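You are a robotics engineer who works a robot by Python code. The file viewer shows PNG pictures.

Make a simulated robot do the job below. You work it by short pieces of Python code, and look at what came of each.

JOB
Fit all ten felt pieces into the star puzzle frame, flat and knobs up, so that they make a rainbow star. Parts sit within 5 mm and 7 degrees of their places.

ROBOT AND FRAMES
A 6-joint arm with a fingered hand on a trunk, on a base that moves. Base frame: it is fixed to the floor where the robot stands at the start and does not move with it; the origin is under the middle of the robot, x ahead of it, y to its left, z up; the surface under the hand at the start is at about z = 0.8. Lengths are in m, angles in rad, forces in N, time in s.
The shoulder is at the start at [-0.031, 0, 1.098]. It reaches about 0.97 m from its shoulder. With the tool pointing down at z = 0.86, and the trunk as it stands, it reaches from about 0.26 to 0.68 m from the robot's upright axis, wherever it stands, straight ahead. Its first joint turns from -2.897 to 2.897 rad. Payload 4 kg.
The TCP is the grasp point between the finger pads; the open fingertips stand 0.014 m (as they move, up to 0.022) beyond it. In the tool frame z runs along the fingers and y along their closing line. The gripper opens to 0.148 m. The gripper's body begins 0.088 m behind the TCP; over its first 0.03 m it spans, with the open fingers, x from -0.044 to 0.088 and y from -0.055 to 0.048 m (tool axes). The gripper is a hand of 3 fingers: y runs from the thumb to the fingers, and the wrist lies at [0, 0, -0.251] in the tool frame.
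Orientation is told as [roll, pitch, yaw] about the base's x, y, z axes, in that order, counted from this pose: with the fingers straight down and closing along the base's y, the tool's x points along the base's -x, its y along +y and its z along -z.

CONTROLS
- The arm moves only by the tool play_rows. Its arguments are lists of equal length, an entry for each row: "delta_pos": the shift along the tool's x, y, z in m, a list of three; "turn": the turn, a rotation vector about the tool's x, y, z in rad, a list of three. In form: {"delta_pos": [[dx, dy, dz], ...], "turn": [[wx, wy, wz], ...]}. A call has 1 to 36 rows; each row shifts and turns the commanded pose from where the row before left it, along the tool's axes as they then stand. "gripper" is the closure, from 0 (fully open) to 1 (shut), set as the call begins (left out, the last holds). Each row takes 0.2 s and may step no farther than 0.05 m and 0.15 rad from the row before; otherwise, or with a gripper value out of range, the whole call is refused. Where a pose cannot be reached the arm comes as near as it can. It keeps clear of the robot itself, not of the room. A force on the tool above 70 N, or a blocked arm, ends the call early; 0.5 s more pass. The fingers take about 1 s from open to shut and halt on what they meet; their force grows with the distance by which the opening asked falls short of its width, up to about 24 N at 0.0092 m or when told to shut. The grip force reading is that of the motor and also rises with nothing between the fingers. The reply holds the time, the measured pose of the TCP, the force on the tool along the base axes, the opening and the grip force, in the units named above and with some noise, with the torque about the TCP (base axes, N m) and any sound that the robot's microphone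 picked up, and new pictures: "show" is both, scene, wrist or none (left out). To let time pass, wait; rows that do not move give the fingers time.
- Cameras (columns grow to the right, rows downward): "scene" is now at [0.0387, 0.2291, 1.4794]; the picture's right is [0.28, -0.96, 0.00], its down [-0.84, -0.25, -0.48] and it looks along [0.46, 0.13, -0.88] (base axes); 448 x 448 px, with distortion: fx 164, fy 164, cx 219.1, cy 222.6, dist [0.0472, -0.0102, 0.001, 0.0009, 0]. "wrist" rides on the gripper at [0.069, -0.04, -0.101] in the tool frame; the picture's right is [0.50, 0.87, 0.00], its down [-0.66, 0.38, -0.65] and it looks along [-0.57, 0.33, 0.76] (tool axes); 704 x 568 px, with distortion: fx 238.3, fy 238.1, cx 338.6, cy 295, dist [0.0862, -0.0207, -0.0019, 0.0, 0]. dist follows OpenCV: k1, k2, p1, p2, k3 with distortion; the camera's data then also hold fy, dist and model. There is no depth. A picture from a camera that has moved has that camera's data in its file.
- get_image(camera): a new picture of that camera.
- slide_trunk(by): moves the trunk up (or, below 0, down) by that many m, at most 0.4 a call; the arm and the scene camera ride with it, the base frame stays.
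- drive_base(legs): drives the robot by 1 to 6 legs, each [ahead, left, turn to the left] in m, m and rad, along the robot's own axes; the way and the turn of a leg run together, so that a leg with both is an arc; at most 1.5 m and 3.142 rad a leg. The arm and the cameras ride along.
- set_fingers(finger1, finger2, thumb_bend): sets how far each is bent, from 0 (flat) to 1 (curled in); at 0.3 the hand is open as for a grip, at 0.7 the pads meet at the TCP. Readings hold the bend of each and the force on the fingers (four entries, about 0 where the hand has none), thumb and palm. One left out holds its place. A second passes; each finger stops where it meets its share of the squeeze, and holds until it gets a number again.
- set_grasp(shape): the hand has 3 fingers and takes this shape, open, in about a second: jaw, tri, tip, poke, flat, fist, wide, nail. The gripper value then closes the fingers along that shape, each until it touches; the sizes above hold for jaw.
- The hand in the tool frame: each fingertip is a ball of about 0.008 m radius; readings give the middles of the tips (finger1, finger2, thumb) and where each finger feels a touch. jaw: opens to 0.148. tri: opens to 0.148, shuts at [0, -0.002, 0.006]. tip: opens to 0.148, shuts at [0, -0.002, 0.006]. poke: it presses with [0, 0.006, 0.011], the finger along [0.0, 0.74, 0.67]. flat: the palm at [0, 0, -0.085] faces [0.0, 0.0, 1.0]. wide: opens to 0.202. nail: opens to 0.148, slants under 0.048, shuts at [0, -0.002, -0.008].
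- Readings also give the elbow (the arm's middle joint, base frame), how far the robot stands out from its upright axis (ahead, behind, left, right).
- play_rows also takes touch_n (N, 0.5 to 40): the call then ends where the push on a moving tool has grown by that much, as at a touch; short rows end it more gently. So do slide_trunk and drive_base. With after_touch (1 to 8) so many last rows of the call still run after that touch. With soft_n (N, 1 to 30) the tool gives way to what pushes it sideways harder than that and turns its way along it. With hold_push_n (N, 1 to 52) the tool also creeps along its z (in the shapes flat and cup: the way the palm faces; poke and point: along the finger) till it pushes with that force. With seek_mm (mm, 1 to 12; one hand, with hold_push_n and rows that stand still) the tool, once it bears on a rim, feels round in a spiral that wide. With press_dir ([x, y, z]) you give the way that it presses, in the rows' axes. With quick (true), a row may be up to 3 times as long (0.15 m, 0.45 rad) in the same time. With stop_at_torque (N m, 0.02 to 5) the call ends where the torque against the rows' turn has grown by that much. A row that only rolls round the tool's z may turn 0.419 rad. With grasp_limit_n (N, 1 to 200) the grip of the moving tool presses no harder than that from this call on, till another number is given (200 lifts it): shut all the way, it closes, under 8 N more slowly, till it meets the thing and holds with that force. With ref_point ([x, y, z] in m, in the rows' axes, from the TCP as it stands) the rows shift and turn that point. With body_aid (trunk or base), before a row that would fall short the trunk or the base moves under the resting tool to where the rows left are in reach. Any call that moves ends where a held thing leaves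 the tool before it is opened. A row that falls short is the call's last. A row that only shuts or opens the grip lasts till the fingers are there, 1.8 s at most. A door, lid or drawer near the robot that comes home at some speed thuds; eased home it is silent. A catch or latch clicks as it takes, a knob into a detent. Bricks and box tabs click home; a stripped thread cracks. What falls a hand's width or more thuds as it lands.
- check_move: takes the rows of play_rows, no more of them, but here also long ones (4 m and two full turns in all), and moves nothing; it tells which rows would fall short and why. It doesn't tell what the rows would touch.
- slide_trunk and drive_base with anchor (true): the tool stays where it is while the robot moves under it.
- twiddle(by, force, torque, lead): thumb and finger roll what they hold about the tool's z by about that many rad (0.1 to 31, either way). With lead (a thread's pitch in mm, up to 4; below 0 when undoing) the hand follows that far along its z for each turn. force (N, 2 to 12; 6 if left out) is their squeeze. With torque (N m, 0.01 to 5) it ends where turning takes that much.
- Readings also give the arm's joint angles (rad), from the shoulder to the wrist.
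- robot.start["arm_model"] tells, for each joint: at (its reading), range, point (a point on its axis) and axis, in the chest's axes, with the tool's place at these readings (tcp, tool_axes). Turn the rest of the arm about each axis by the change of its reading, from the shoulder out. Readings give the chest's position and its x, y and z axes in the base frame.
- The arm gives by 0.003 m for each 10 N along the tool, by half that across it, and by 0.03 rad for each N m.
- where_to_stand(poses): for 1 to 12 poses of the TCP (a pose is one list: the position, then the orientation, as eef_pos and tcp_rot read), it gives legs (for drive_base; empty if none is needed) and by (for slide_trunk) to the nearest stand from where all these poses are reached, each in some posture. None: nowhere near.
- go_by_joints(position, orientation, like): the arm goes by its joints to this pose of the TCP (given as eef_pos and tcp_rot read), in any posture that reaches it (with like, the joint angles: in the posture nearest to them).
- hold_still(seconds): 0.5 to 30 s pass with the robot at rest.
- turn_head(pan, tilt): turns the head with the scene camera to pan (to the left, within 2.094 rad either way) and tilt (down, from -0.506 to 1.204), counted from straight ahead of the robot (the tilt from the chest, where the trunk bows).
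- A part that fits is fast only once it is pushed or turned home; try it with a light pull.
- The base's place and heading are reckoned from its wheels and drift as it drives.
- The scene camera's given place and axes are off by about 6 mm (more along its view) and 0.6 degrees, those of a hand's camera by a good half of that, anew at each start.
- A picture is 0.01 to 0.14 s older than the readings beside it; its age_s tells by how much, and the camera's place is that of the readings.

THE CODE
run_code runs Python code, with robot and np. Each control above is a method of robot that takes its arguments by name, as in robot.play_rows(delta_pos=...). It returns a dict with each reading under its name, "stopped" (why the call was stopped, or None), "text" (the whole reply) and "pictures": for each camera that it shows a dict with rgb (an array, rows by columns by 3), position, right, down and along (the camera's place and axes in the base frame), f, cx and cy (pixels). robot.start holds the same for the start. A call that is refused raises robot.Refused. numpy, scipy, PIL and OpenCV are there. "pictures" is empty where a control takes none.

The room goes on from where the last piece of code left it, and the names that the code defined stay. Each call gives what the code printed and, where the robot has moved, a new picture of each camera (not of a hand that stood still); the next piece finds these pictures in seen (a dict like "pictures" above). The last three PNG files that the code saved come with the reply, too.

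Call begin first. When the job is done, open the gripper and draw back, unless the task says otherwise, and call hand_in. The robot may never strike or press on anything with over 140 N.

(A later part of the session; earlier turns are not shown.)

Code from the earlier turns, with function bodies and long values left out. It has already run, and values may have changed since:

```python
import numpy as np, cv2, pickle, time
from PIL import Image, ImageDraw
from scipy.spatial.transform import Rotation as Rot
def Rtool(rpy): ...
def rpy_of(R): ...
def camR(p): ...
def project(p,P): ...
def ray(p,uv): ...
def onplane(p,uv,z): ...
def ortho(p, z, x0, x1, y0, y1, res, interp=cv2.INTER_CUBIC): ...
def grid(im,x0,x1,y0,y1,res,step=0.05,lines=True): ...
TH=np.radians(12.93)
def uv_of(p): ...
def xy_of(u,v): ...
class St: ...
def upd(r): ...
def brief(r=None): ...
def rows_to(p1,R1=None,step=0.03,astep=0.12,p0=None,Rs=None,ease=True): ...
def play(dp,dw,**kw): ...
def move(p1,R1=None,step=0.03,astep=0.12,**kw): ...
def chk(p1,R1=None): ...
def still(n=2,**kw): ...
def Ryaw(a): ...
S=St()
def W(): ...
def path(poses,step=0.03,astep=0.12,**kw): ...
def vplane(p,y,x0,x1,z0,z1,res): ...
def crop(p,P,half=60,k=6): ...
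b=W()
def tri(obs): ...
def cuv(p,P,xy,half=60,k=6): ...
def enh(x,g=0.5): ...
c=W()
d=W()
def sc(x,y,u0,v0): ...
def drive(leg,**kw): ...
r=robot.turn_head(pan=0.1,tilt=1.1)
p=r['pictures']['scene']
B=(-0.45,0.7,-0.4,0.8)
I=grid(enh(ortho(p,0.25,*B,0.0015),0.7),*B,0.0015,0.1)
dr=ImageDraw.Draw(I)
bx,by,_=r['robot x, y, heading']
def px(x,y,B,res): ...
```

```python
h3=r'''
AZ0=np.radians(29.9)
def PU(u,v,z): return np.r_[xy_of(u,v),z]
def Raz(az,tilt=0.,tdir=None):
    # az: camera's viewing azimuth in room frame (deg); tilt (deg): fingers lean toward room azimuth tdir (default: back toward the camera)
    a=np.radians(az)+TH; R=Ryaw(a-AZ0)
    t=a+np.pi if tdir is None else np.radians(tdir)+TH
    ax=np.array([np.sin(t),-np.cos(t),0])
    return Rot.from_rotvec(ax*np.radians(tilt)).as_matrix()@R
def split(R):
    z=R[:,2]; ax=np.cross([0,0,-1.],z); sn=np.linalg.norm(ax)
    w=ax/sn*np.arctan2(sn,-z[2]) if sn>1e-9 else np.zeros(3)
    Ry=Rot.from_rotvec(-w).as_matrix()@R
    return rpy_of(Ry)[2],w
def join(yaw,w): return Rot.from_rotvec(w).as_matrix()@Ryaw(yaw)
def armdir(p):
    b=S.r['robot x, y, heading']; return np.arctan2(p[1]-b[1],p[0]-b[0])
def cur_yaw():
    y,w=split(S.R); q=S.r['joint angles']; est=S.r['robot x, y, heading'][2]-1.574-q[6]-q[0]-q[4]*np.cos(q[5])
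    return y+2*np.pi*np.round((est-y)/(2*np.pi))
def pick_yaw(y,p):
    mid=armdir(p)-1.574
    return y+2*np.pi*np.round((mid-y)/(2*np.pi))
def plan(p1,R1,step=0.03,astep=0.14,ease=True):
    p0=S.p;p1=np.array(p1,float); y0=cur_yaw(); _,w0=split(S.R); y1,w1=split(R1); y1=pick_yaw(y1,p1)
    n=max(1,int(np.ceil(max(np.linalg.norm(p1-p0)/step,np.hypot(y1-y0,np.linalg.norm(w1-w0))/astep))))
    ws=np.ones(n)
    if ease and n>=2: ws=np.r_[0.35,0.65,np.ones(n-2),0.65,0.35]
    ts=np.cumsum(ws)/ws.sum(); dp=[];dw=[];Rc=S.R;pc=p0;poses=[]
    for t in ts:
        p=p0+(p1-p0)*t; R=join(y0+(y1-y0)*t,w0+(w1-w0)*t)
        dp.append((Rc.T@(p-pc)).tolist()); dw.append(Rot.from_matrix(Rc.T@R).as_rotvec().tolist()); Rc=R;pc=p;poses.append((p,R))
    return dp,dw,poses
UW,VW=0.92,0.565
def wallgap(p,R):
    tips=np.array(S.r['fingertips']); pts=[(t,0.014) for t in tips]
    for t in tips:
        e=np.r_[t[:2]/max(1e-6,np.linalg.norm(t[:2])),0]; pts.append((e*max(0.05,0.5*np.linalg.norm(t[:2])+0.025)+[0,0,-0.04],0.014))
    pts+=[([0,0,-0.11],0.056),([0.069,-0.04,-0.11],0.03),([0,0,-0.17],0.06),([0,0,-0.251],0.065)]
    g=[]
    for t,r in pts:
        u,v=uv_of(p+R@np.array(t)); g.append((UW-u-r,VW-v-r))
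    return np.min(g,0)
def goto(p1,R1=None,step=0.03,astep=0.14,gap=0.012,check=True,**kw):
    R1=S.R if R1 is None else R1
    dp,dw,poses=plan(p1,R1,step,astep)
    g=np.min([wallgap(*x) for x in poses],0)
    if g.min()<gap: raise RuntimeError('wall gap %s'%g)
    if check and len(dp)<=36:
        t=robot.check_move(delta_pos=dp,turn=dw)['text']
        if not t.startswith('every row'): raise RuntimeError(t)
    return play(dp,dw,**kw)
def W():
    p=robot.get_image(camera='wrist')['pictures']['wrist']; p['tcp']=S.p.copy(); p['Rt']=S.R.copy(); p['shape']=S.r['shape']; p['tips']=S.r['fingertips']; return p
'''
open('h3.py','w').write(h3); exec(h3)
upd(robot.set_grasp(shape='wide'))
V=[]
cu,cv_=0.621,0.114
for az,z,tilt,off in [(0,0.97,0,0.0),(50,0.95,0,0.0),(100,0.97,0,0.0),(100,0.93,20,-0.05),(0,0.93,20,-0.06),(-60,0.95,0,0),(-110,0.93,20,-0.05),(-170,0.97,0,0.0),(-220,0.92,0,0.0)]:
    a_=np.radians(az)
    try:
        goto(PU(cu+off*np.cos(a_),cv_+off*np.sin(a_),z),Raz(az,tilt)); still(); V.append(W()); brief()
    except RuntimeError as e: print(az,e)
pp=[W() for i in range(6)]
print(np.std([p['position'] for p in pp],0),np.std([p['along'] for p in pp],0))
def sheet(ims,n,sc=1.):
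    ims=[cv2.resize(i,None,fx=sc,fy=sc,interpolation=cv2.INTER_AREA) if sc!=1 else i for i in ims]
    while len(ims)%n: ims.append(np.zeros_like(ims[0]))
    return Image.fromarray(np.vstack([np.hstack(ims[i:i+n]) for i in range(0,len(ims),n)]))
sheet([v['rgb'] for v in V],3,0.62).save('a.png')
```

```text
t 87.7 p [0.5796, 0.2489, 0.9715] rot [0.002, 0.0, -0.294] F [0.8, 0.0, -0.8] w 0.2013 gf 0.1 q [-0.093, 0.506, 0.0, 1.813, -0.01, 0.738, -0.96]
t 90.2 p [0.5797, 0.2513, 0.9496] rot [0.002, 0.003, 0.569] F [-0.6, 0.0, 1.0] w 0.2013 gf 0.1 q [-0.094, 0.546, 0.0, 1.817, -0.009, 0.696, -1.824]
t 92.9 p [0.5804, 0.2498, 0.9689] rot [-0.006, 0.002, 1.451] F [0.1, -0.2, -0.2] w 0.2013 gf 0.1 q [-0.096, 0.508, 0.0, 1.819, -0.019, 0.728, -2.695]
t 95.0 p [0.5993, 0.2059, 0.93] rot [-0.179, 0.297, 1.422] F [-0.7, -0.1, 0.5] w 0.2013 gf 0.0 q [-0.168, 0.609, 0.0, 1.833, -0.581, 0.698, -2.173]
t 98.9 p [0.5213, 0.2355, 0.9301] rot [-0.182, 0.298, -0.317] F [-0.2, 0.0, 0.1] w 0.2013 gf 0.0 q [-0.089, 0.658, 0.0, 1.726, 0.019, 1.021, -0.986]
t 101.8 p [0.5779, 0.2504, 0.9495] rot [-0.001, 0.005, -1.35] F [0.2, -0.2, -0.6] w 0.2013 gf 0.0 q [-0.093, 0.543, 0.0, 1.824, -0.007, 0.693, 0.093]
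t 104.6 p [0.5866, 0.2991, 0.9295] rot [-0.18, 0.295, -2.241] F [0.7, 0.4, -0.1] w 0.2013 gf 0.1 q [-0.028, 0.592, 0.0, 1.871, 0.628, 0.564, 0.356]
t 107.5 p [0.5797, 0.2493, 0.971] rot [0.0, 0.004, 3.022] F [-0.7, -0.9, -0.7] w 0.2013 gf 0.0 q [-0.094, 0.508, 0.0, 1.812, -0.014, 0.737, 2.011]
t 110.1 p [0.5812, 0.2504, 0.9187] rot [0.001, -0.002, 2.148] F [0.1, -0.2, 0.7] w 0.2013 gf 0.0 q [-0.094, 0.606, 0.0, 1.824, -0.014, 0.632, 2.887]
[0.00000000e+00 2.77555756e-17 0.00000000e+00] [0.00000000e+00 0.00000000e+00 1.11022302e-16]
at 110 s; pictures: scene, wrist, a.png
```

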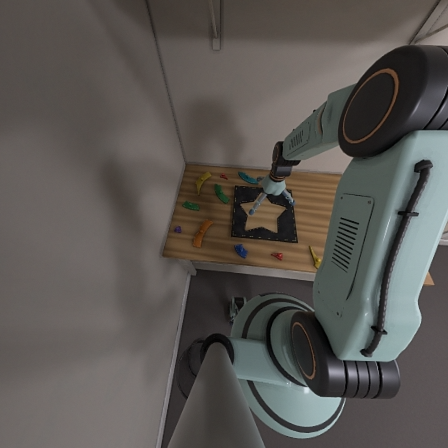

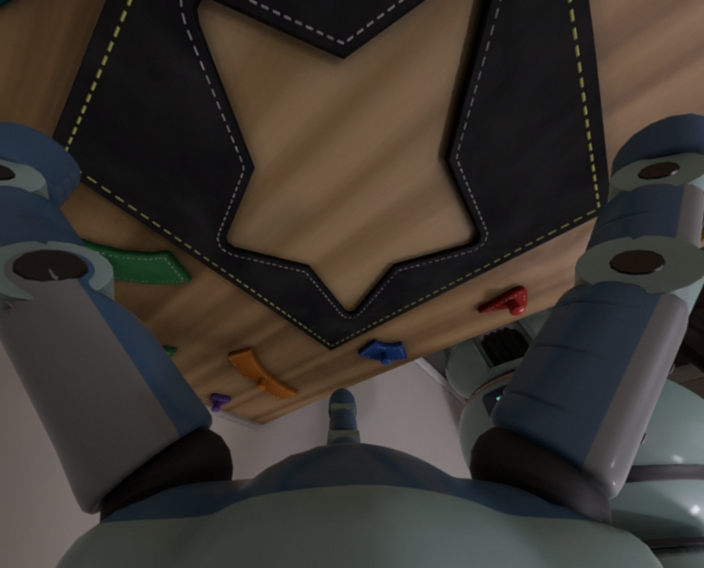

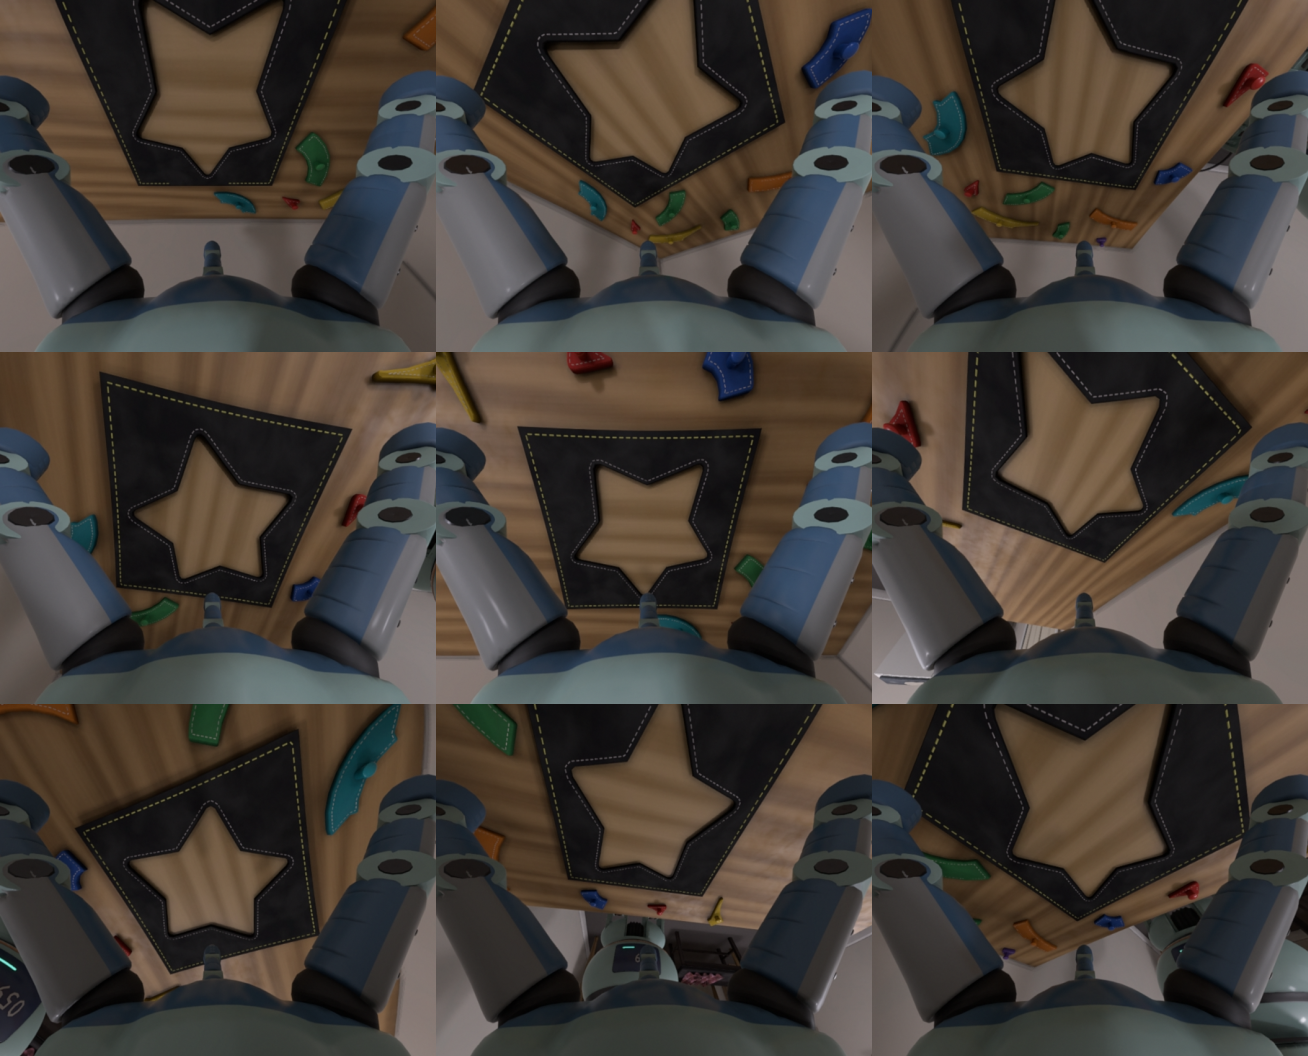

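```python
h4=r'''
def rgrid(B,res):
    u0,u1,v0,v1=B
    us=u1-(np.arange(int(round((u1-u0)/res)))+.5)*res; vs=v1-(np.arange(int(round((v1-v0)/res)))+.5)*res
    return np.meshgrid(us,vs,indexing='ij')
def UV3(U,Vv,z):
    return np.stack([U*np.cos(TH)-Vv*np.sin(TH),U*np.sin(TH)+Vv*np.cos(TH),np.broadcast_to(z,np.shape(U))],-1)
def rect(p,z,B,res,img=None,interp=cv2.INTER_CUBIC):
    U,Vv=rgrid(B,res); uv=np.nan_to_num(project(p,UV3(U,Vv,z)),nan=-100).astype(np.float32)
    return cv2.remap(np.ascontiguousarray(p['rgb'] if img is None else img),uv[...,0],uv[...,1],interp)
def topx(uv,B,res):
    uv=np.asarray(uv,float); return np.stack([(B[3]-uv[...,1])/res-.5,(B[1]-uv[...,0])/res-.5],-1)
def frompx(xy,B,res):
    xy=np.asarray(xy,float); return np.stack([B[1]-(xy[...,1]+.5)*res,B[3]-(xy[...,0]+.5)*res],-1)
def enh(x,g=0.7): return (255*(x/255.)**g).astype(np.uint8)
'''
open('h4.py','w').write(h4); exec(h4)
pickle.dump(V,open('V.pkl','wb'))
BF=(0.45,0.79,-0.06,0.28)
sheet([enh(rect(v,0.8,BF,0.0005)) for v in (V[4],V[6])],2).save('a.png')
av=np.mean([rect(v,0.8,BF,0.0004) for v in V],0).astype(np.uint8)
Image.fromarray(enh(av)).save('b.png')
```

```text
at 110 s; pictures: a.png, b.png
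```

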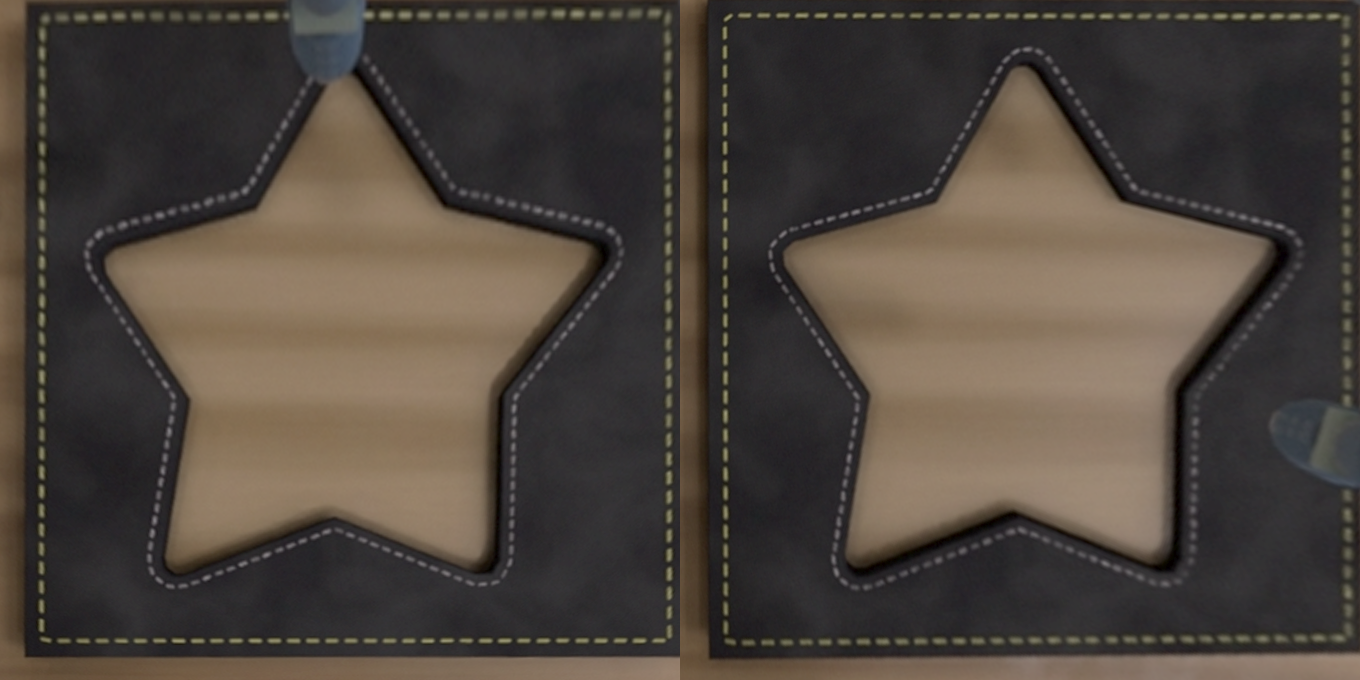

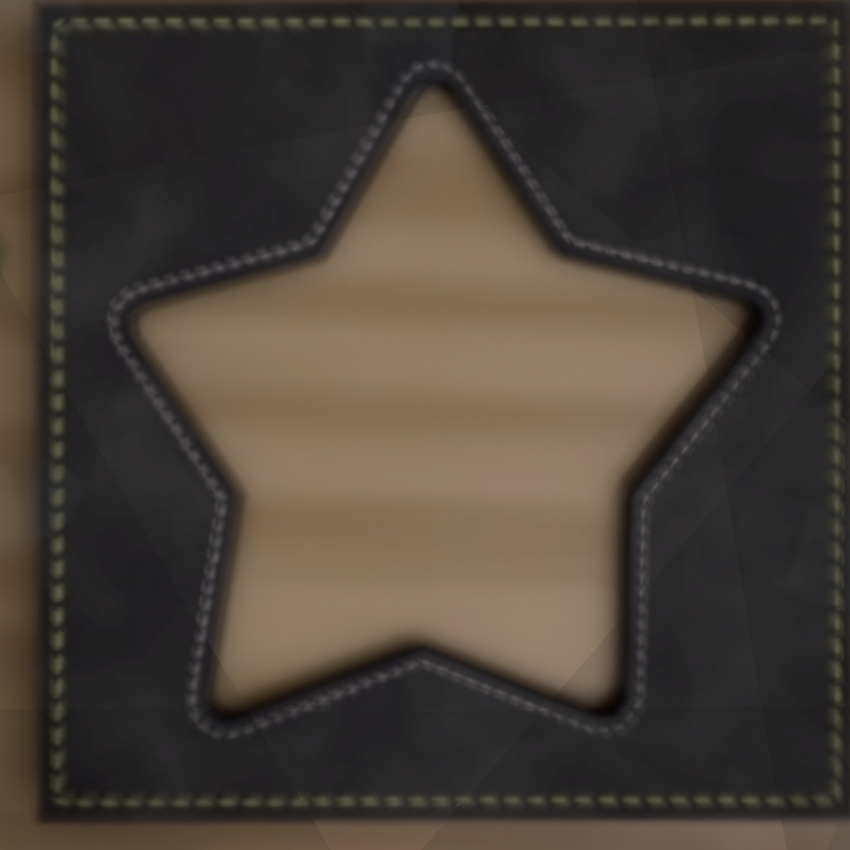

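```python
h5=r'''
from scipy import ndimage as ndi
from scipy.optimize import least_squares
from scipy.spatial import cKDTree
def corr(p,x):
    q=dict(p); R=camR(p).T; q['position']=np.array(p['position'])+R@x[:3]
    R2=R@Rot.from_rotvec(x[3:6]).as_matrix(); q['right'],q['down'],q['along']=R2.T
    return q
def shift(p,x):
    q=dict(p); q['position']=np.array(p['position'])+x[:3]
    R2=Rot.from_rotvec(x[3:6]).as_matrix()@camR(p).T; q['right'],q['down'],q['along']=R2.T
    return q
def dashes(p,z,B,res=0.0004):
    im=rect(p,z,B,res).astype(np.float32); g=im[...,:2].mean(-1)
    bg=cv2.medianBlur(g.astype(np.uint8),21).astype(np.float32)
    sm=cv2.GaussianBlur(g,(0,0),2.6)
    mx=(sm==ndi.maximum_filter(sm,9))&(sm-bg>7)&(bg<32)&(bg>6)
    ys,xs=np.nonzero(mx); out=[];kind=[]
    H,Wd=g.shape
    for y,x in zip(ys,xs):
        if y<3 or x<3 or y>=H-3 or x>=Wd-3: continue
        c=im[y-1:y+2,x-1:x+2].mean((0,1))
        if c[0]>1.22*c[1] or c[2]>1.22*c[0]: continue
        gx=(sm[y,x+1]-sm[y,x-1])/2; gy=(sm[y+1,x]-sm[y-1,x])/2
        Hs=np.array([[sm[y,x+1]+sm[y,x-1]-2*sm[y,x],(sm[y+1,x+1]+sm[y-1,x-1]-sm[y+1,x-1]-sm[y-1,x+1])/4],[0,sm[y+1,x]+sm[y-1,x]-2*sm[y,x]]]);Hs[1,0]=Hs[0,1]
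        if np.linalg.eigvalsh(Hs).max()>-0.12: continue
        dxy=-np.linalg.solve(Hs,[gx,gy])
        if np.abs(dxy).max()>1.5: continue
        out.append([x+dxy[0],y+dxy[1]]); kind.append(int(c[2]<0.78*c[1]))
    if not out: return np.zeros((0,2)),np.zeros((0,2)),np.zeros(0,int)
    uv=frompx(np.array(out),B,res); pix=project(p,UV3(uv[:,0],uv[:,1],z)); kind=np.array(kind)
    ok=(pix[:,0]>6)&(pix[:,0]<697)&(pix[:,1]>6)&(pix[:,1]<430)
    return uv[ok],pix[ok],kind[ok]
def touv(P): return np.stack([P[...,0]*np.cos(TH)+P[...,1]*np.sin(TH),-P[...,0]*np.sin(TH)+P[...,1]*np.cos(TH)],-1)
'''
open('h5.py','w').write(h5); exec(h5)
BF=(0.44,0.80,-0.07,0.29)
D=[dashes(v,0.8,BF) for v in V]; print([(int((d[2]==1).sum()),int((d[2]==0).sum())) for d in D])
def assoc(cams,z,D,thr,kinds):
    pts=[];obs=[]
    for i in [4,3,6]+[j for j in range(len(cams)) if j not in (3,4,6)]:
        uv=touv(onplane(cams[i],D[i][1],z))
        for k in range(len(uv)):
            if D[i][2][k] not in kinds: continue
            if pts:
                dd=np.linalg.norm(np.array([np.mean(p,0) for p in pts])-uv[k],axis=1); j=dd.argmin()
                if dd[j]<thr: pts[j].append(uv[k]); obs.append((i,j,k)); continue
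            pts.append([uv[k]]); obs.append((i,len(pts)-1,k))
    return np.array([o for o in obs if len(pts[o[1]])>=3])
def resid(x,obs,V,D,per=False):
    cams=[corr(v,x[:6]) for v in V]
    if per: cams=[shift(c_,x[7+6*i:13+6*i]) for i,c_ in enumerate(cams)]
    uv=np.zeros((len(obs),2))
    for i,c_ in enumerate(cams):
        m=obs[:,0]==i; uv[m]=touv(onplane(c_,D[i][1][obs[m,2]],x[6]))
    n=np.bincount(obs[:,1]); mean=np.stack([np.bincount(obs[:,1],uv[:,k])/np.maximum(n,1) for k in (0,1)],-1)
    r=((uv-mean[obs[:,1]])/0.0003).ravel()
    if per: r=np.r_[r,(x[7:].reshape(-1,6)/[0.0005,0.0005,0.0005,0.0015,0.0015,0.0015]).ravel()]
    return r
x=np.r_[np.zeros(6),0.8]
for thr,kinds in [(0.004,[1]),(0.003,[1]),(0.002,[0,1]),(0.0015,[0,1])]:
    obs=assoc([corr(v,x[:6]) for v in V],x[6],D,thr,kinds)
    o=least_squares(resid,x,args=(obs,V,D),loss='soft_l1',x_scale=1e-3); x=o.x
    print(len(obs),x.round(5),'rms mm',(np.sqrt(np.mean(o.fun**2))*0.3).round(3))
o=least_squares(resid,np.r_[x,np.zeros(6*len(V))],args=(obs,V,D,True),loss='soft_l1',x_scale=1e-3)
print(o.x[:7].round(5),np.sqrt(np.mean(o.fun[:2*len(obs)]**2))*0.3); print((o.x[7:].reshape(-1,6)*1000).round(2))
xper=o.x
```

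```text
[(54, 128), (79, 128), (64, 142), (125, 143), (105, 139), (56, 127), (102, 153), (56, 150), (76, 138)]
715 [-2.2300e-03  2.5900e-03 -2.2000e-04 -6.2700e-03  4.1800e-03  1.9200e-03
  8.1332e-01] rms mm 0.576
715 [-2.2300e-03  2.5900e-03 -2.2000e-04 -6.2700e-03  4.1800e-03  1.9200e-03
  8.1332e-01] rms mm 0.576
1793 [-2.5500e-03  2.4900e-03 -8.0000e-05 -5.9100e-03  5.5500e-03  3.2000e-04
  8.1265e-01] rms mm 0.481
1703 [-2.7500e-03  2.1300e-03  1.3000e-04 -6.0200e-03  6.3000e-03 -8.5000e-04
  8.1172e-01] rms mm 0.43
[-7.5000e-04  6.2370e-02  9.9300e-03 -6.8900e-03  2.0900e-03  6.4700e-03
  1.0045e+00] 0.0623161479089185
[[-6.300e-01  2.140e+00 -1.438e+01  4.900e-01  5.100e-01  9.000e-02]
 [ 2.000e-02 -2.300e-01 -5.600e-01 -6.500e-01 -8.000e-02 -7.900e-01]
 [ 8.700e-01 -1.270e+00 -1.268e+01  1.400e-01  1.000e-02  1.100e+00]
 [-4.000e-02 -1.860e+00  1.937e+01 -0.000e+00 -1.500e-01 -6.200e-01]
 [ 6.940e+00  2.530e+00  1.843e+01 -3.300e-01  1.430e+00  1.300e-01]
 [ 6.700e-01 -1.080e+00 -1.300e-01  1.300e-01 -1.300e-01  4.500e-01]
 [-1.900e-01 -8.000e-02  1.950e+01 -7.600e-01  1.100e-01 -8.600e-01]
 [-5.800e-01  5.400e-01 -1.486e+01  5.200e-01  6.200e-01  6.100e-01]
 [-5.400e-01  4.900e-01  1.993e+01  2.500e-01  9.800e-01 -7.000e-02]]
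at 110 s; pictures: none, as the robot has not moved
```

```python
def resid(x,obs,V,D,per=False,sp=(0.0005,0.0015)):
    cams=[corr(v,x[:6]) for v in V]
    if per: cams=[shift(c_,x[7+6*i:13+6*i]) for i,c_ in enumerate(cams)]
    uv=np.zeros((len(obs),2)); w=np.zeros(len(obs))
    for i,c_ in enumerate(cams):
        m=obs[:,0]==i; P=onplane(c_,D[i][1][obs[m,2]],x[6]); uv[m]=touv(P); w[m]=1/((P-V[i]['position'])**2).sum(1)
    n=np.bincount(obs[:,1],w); mean=np.stack([np.bincount(obs[:,1],uv[:,k]*w)/np.maximum(n,1e-9) for k in (0,1)],-1)
    r=np.zeros((len(obs),2))
    for i,c_ in enumerate(cams):
        m=obs[:,0]==i; q=mean[obs[m,1]]; r[m]=project(c_,UV3(q[:,0],q[:,1],x[6]))-D[i][1][obs[m,2]]
    r=r.ravel()/0.3
    if per: r=np.r_[r,(x[7:].reshape(-1,6)/np.repeat(sp,3)).ravel()]
    return np.r_[r,x[:3]/0.004,x[3:6]/0.008]
x=np.r_[np.zeros(6),0.8]
for thr,kinds in [(0.004,[1]),(0.003,[1]),(0.002,[0,1]),(0.0015,[0,1])]:
    obs=assoc([corr(v,x[:6]) for v in V],x[6],D,thr,kinds)
    o=least_squares(resid,x,args=(obs,V,D),loss='soft_l1',x_scale=1e-3); x=o.x
    print(len(obs),x.round(5),'rms px',(np.sqrt(np.mean(o.fun**2))*0.3).round(3))
o=least_squares(resid,np.r_[x,np.zeros(6*len(V))],args=(obs,V,D,True),loss='soft_l1',x_scale=1e-3)
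np.set_printoptions(suppress=True,linewidth=160)
print(o.x[:7].round(5),np.sqrt(np.mean(o.fun[:2*len(obs)]**2))*0.3); print((o.x[7:].reshape(-1,6)*1000).round(2))
print('sd',np.sqrt(np.diag(np.linalg.inv(o.jac.T@o.jac)))[:7].round(5))
xper=o.x
```

```text
715 [-2.2900e-03  1.6800e-03  4.4000e-04 -5.4200e-03  4.4000e-03  1.1200e-03
  8.1007e-01] rms px 0.698
715 [-2.2900e-03  1.6800e-03  4.4000e-04 -5.4200e-03  4.4000e-03  1.1200e-03
  8.1007e-01] rms px 0.698
1794 [-2.8500e-03  1.3900e-03  6.3000e-04 -5.3400e-03  6.4500e-03 -8.9000e-04
  8.0915e-01] rms px 0.556
1672 [-2.9300e-03  1.3100e-03  7.4000e-04 -5.4700e-03  6.7700e-03 -1.6600e-03
  8.0907e-01] rms px 0.483
[-0.00199  0.0024  -0.00061 -0.00688  0.00209  0.00608  0.81299] 0.1945842520276618
[[-0.22  0.51 -0.25  1.42  0.8   0.21]
 [ 0.23  0.03 -0.28 -0.83  0.36 -0.88]
 [ 0.1  -0.92  0.83  0.53  0.74  1.45]
 [-0.29 -0.49  0.34 -0.09  0.25 -0.47]
 [ 0.42  0.15 -0.21 -0.58  3.09  0.25]
 [-0.36 -1.72  0.48  0.08  0.67  0.33]
 [ 0.65 -0.01  0.21 -1.11  0.76 -0.98]
 [-0.07  0.47 -0.2   0.88  1.38  0.53]
 [-0.24  0.69 -0.61  0.25  1.38 -0.25]]
sd [0.00038 0.00125 0.00118 0.00071 0.00194 0.00287 0.00338]
at 110 s; pictures: none, as the robot has not moved
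```

```python
pp=[];ps=[]
for i in range(6):
    r=upd(robot.hold_still(seconds=0.5)); pp.append(W()); ps.append(r['eef_pos']+r['tcp_rot'])
print(np.array(ps)); print(np.array([np.r_[p['position'],p['along']] for p in pp]))
g0=pp[0]['rgb'][20:330,130:570,1].astype(np.float32)
print([np.round(cv2.phaseCorrelate(g0,p['rgb'][20:330,130:570,1].astype(np.float32))[0],2) for p in pp])
def view(u,v,z,az,tilt=0,tdir=None,lst=None):
    try:
        goto(PU(u,v,z),Raz(az,tilt,tdir)); still(); p=W(); (V if lst is None else lst).append(p); return p
    except RuntimeError as e: print((u,v,z,az),str(e)[:300])
view(0.50,0.00,0.92,-170)
view(0.50,-0.08,0.92,-90)
view(0.46,-0.08,0.92,0)
view(0.46,0.10,0.92,0)
view(0.46,0.27,0.92,0)
view(0.52,0.36,0.92,60)
view(0.66,0.34,0.92,30)
view(0.74,0.22,0.92,30)
view(0.74,0.0,0.95,60)
view(0.60,0.11,1.06,0)
print(len(V)); sheet([v['rgb'] for v in V[9:]],4,0.5).save('a.png')
```

```text
[[ 0.5812  0.2504  0.9187  0.001  -0.002   2.148 ]
 [ 0.5812  0.2504  0.9187  0.001  -0.002   2.148 ]
 [ 0.5812  0.2504  0.9187  0.001  -0.002   2.148 ]
 [ 0.5812  0.2504  0.9187  0.001  -0.002   2.148 ]
 [ 0.5812  0.2504  0.9187  0.001  -0.002   2.148 ]
 [ 0.5812  0.2504  0.9187  0.001  -0.002   2.148 ]]
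[[ 0.6525  0.2131  1.0199 -0.5834  0.2964 -0.7561]
 [ 0.6525  0.2131  1.0199 -0.5834  0.2964 -0.7561]
 [ 0.6525  0.2131  1.0199 -0.5834  0.2964 -0.7561]
 [ 0.6525  0.2131  1.0199 -0.5834  0.2964 -0.7561]
 [ 0.6525  0.2131  1.0199 -0.5834  0.2964 -0.7561]
 [ 0.6525  0.2131  1.0199 -0.5834  0.2964 -0.7561]]
[array([0., 0.]), array([-0.02, -0.01]), array([-0.01, -0.01]), array([-0.02, -0.01]), array([-0.01,  0.01]), array([-0.02,  0.  ])]
19
at 142 s; pictures: scene, wrist, a.png
```

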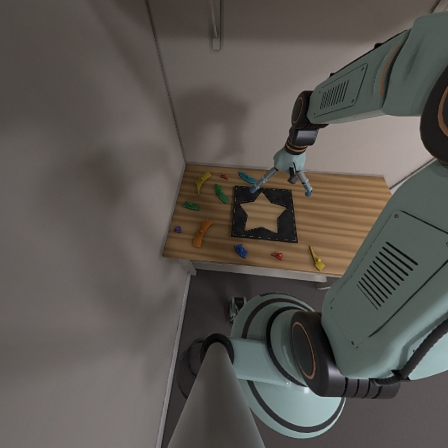

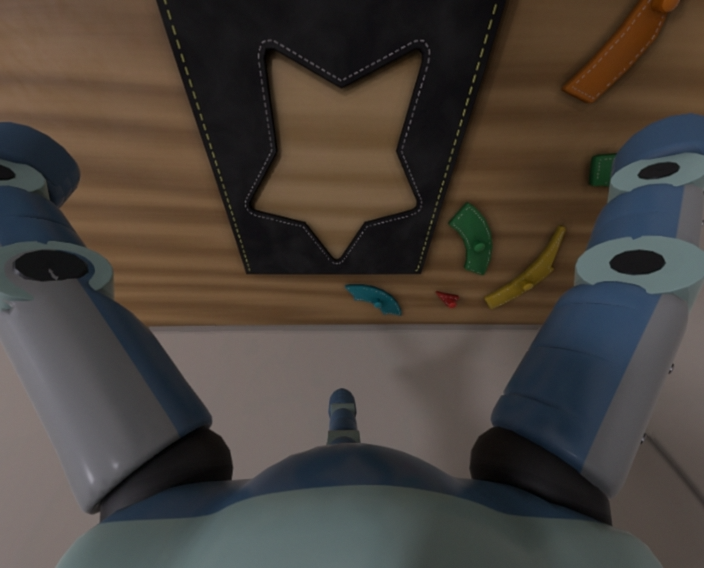

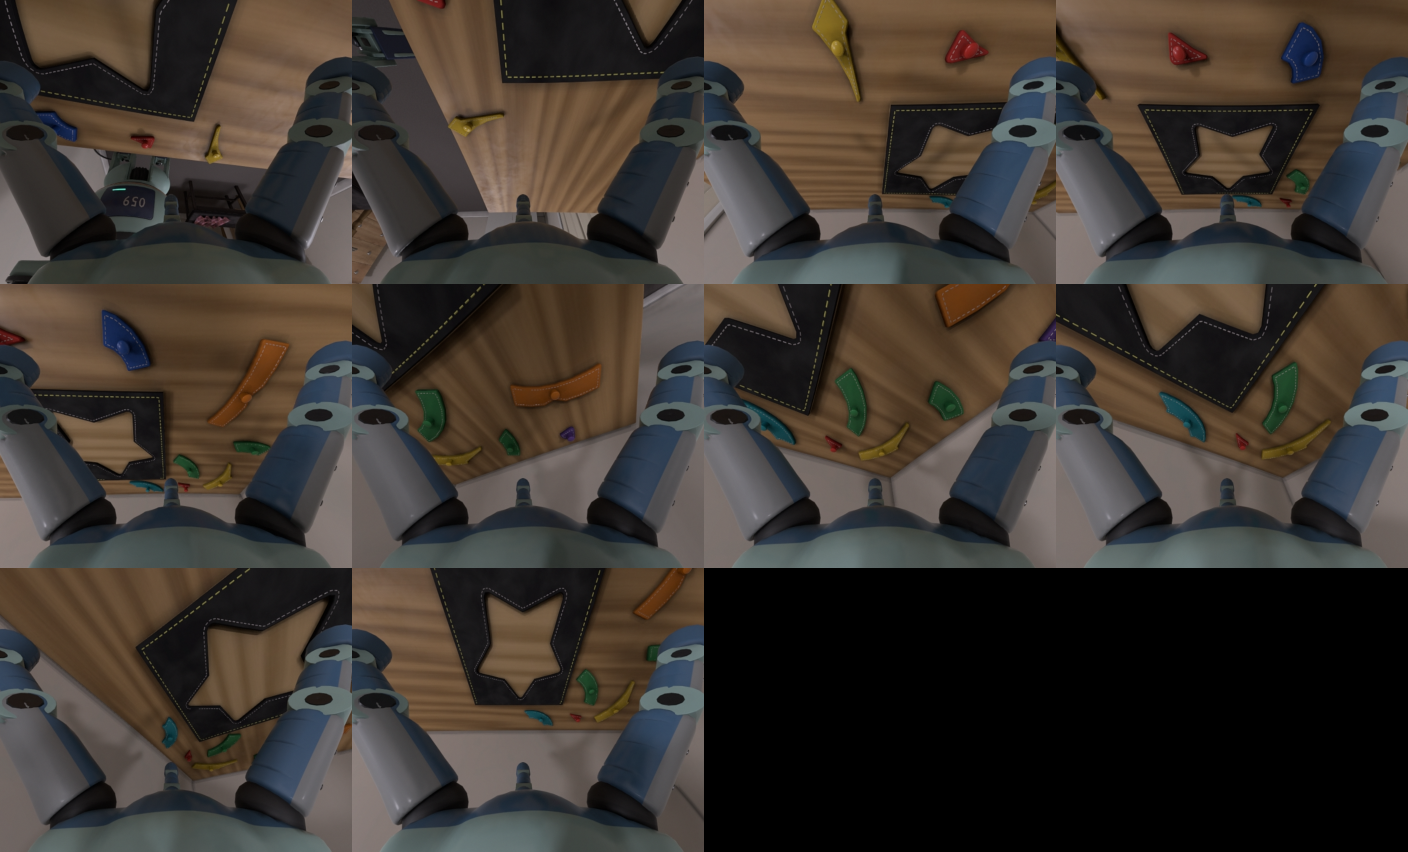

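```python
pickle.dump(V,open('V.pkl','wb'))
x=xper[:7].copy()
D=[dashes(corr(v,x[:6]),x[6],BF) for v in V]; print([len(d[2]) for d in D])
xx=np.r_[x,np.zeros(6*len(V))]
for thr,kinds in [(0.0035,[1]),(0.002,[0,1]),(0.0012,[0,1])]:
    cams=[shift(corr(v,xx[:6]),xx[7+6*i:13+6*i]) for i,v in enumerate(V)]
    obs=assoc(cams,xx[6],D,thr,kinds)
    o=least_squares(resid,xx,args=(obs,V,D,True),loss='soft_l1',x_scale=1e-3,max_nfev=15); xx=o.x
    print(len(obs),xx[:7].round(5),np.sqrt(np.mean(o.fun[:2*len(obs)]**2))*0.3)
print((xx[7:].reshape(-1,6)*1000).round(2))
print('sd',np.sqrt(np.diag(np.linalg.inv(o.jac.T@o.jac)))[:7].round(5))
cams=[shift(corr(v,xx[:6]),xx[7+6*i:13+6*i]) for i,v in enumerate(V)]
def rgridlines(im,B,res,step=0.05):
    return grid(im,B[0],B[1],B[2],B[3],res,step)
BL=(0.33,0.98,0.22,0.62)
sheet([np.array(rgridlines(enh(rect(cams[i],0.8,BL,0.0008)),BL,0.0008)) for i in (14,15,16)],3).save('a.png')
```

```text
[184, 212, 210, 269, 253, 190, 259, 211, 214, 97, 53, 116, 213, 122, 35, 58, 90, 176, 190]
1002 [-0.00175  0.00313  0.00059 -0.00701 -0.00016  0.00851  0.81547] 0.21087045649713151
3100 [-0.00193  0.00356  0.00017 -0.00712  0.00019  0.00849  0.81627] 0.1953354854725277
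3084 [-0.00191  0.00356  0.00015 -0.00711  0.00006  0.00863  0.81626] 0.19074832050371332
[[-1.03  1.54 -0.27 -0.01  1.38  0.42]
 [-0.14  0.04 -0.72 -1.1   0.09 -0.81]
 [ 0.2  -1.33  0.16  1.13  1.23  1.83]
 [-0.58 -0.67  0.37 -0.14  0.68 -0.59]
 [ 0.37  0.54 -0.23  0.4   3.29  0.39]
 [-0.51 -1.32  0.05  0.24  0.5   0.8 ]
 [ 0.63  0.05  0.34 -0.58 -0.95 -0.79]
 [ 0.07  0.31 -0.85  1.81  0.79  0.58]
 [-0.2   0.46 -0.58  0.61  0.89 -0.12]
 [-0.25  0.1   0.38  2.06  0.06 -0.24]
 [ 0.41 -0.19  0.1  -0.17 -0.97  0.46]
 [-0.04  0.04  0.29  0.36 -0.69  0.04]
 [ 1.78 -0.21 -0.52  0.04 -0.12 -0.57]
 [-0.5  -0.02 -0.18 -0.02 -0.75 -0.49]
 [ 0.36  1.09  0.36 -0.15 -1.77 -0.65]
 [ 0.05 -5.83  0.16 -0.92 -0.32 -1.77]
 [-0.49  0.02 -0.19 -0.05  0.78 -0.45]
 [ 1.05  0.32  0.11 -0.19  1.31 -0.13]
 [-0.07 -0.2   0.74  0.14 -0.6   1.38]]
sd [0.00019 0.00078 0.00101 0.00047 0.00077 0.00092 0.00132]
at 142 s; pictures: a.png
```

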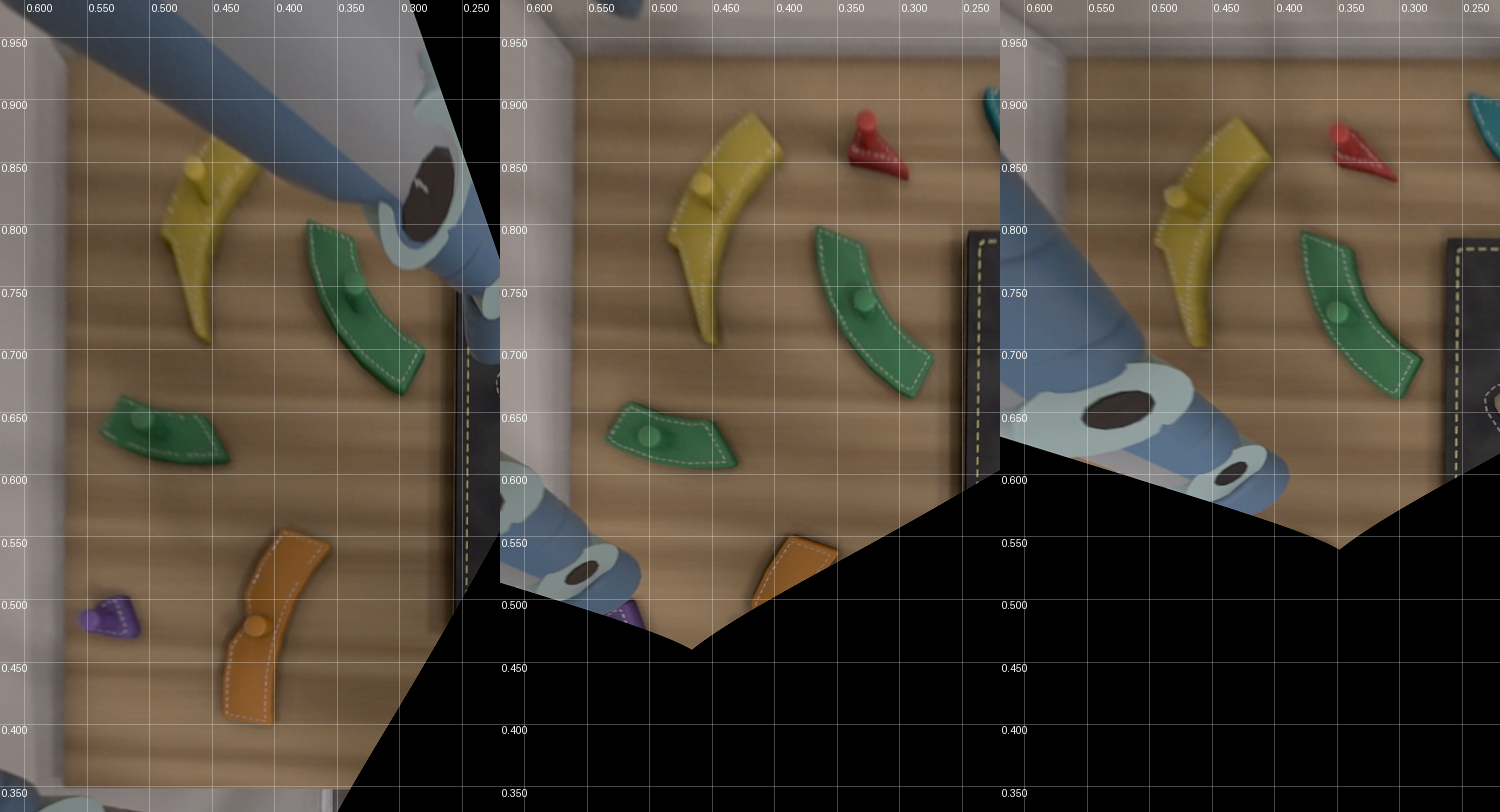

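```python
keep=[i for i in range(len(V)) if i!=15]
V2=[V[i] for i in keep]; D2=[D[i] for i in keep]
x2=np.r_[xx[:7],xx[7:].reshape(-1,6)[keep].ravel()]
cams2=[shift(corr(v,x2[:6]),x2[7+6*i:13+6*i]) for i,v in enumerate(V2)]
obs=assoc(cams2,x2[6],D2,0.0012,[0,1])
o=least_squares(resid,x2,args=(obs,V2,D2,True),loss='soft_l1',x_scale=1e-3,max_nfev=15); x2=o.x
print(x2[:7].round(5)); XC=x2[:6].copy(); ZF=x2[6]
cams2=[shift(corr(v,x2[:6]),x2[7+6*i:13+6*i]) for i,v in enumerate(V2)]
# dash map
uvs=np.array([touv(onplane(cams2[i],D2[i][1][k],ZF)) for i,j,k in obs]); ids=np.unique(obs[:,1])
MAP=np.array([np.median(uvs[obs[:,1]==j],0) for j in ids]); MK=np.array([round(np.mean([D2[i][2][k] for i,_,k in obs[obs[:,1]==j]])) for j in ids]); MN=np.array([(obs[:,1]==j).sum() for j in ids])
print(len(MAP),MK.sum())
UW,VW=0.935,0.57
upd(robot.set_grasp(shape='tri')); still(3,gripper=0.8)
PV=[]
view(0.76,0.14,0.89,180,lst=PV)
view(0.76,0.24,0.89,180,lst=PV)
view(0.72,0.34,0.89,-140,lst=PV)
view(0.66,0.40,0.89,-130,lst=PV)
view(0.58,0.42,0.89,-110,lst=PV)
view(0.48,0.43,0.89,-90,lst=PV)
view(0.48,0.36,0.89,-90,lst=PV)
view(0.40,0.42,0.89,180,lst=PV)
brief()
sheet([enh(v['rgb'][:300]) for v in PV],2).save('a.png')
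```

```text
[-0.00188  0.00365  0.00016 -0.0071   0.00007  0.00869  0.81651]
274 131
(0.4, 0.42, 0.89, 180) would fall short: row 14 (row 14: joint 6 at its end (1 is at the shoulder); short by 0.004 m and 0.052 rad; no clear posture reaches the last pose from here; it does with the base 0.1 m ahead and 0.0 to the left; it does with the tool turned by [0.244, -0.07, 0.0] rad about the base axes; with body
t 163.8 p [0.3884, 0.4583, 0.8894] rot [0.001, 0.005, -1.864] F [0.2, -0.6, 0.0] w 0.0299 gf 0.1 q [-0.686, 0.613, 0.0, 1.981, -0.117, 0.478, 1.297]
at 164 s; pictures: scene, wrist, a.png
```

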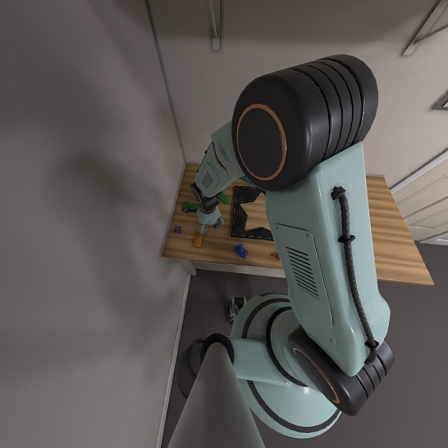

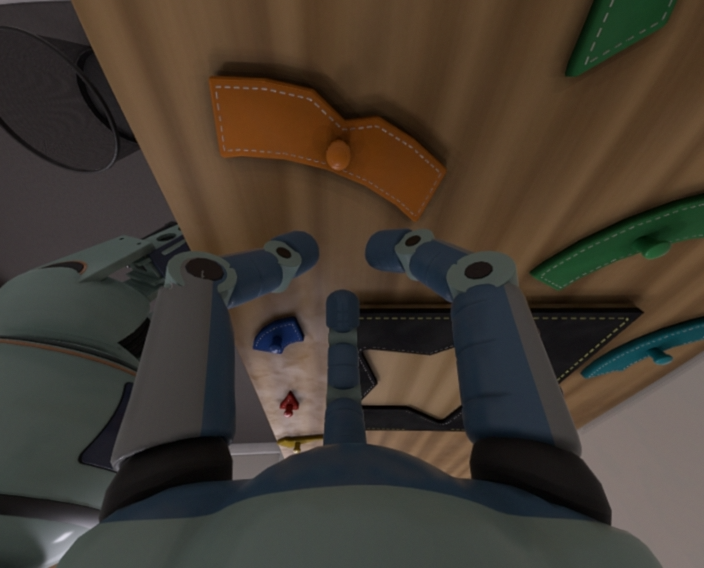

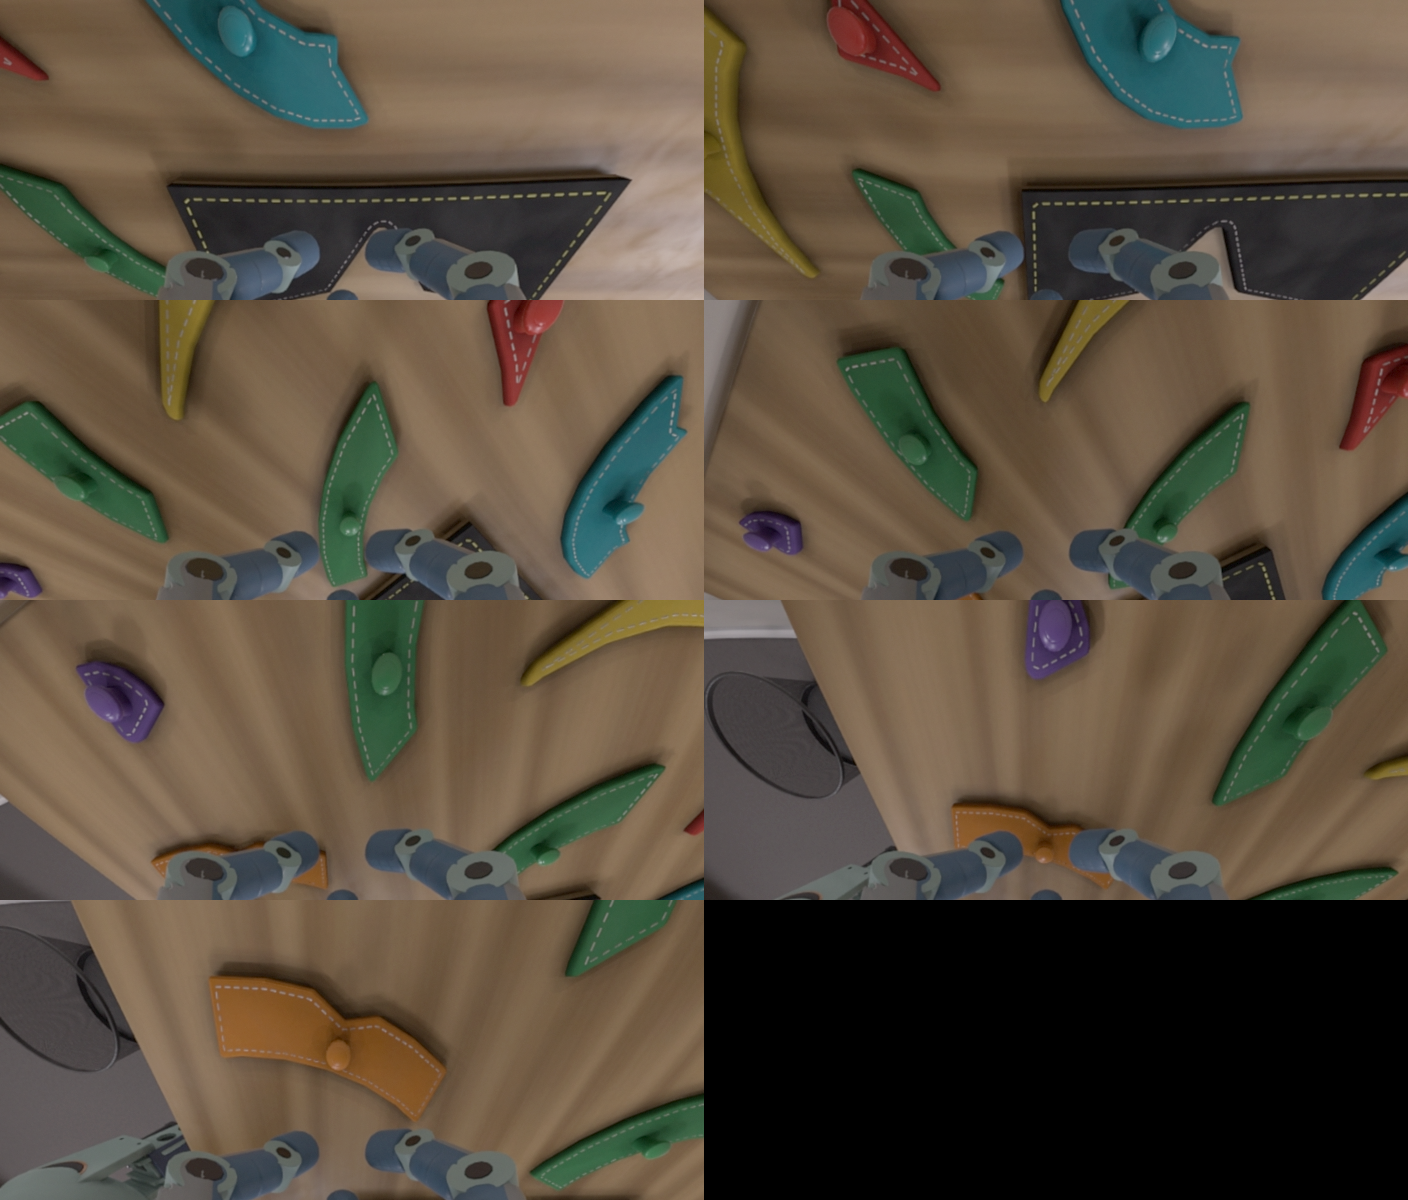

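```python
n0=len(PV)
view(0.50,0.44,0.89,0,lst=PV)
view(0.69,0.40,0.89,-60,lst=PV)
view(0.73,0.32,0.89,-80,lst=PV)
view(0.79,0.17,0.89,-90,lst=PV)
view(0.79,0.20,0.90,80,lst=PV)
view(0.74,0.33,0.90,100,lst=PV)
view(0.44,0.25,0.89,90,lst=PV)
view(0.44,0.19,0.89,-90,lst=PV)
view(0.44,0.03,0.89,-90,lst=PV)
view(0.44,-0.13,0.89,-90,lst=PV)
view(0.44,-0.10,0.89,70,lst=PV)
view(0.45,0.08,0.89,70,lst=PV)
pickle.dump(PV,open('PV.pkl','wb'))
sheet([enh(v['rgb'][:300]) for v in PV[n0:]],3,0.66).save('a.png')
```

```text
at 205 s; pictures: scene, wrist, a.png
```

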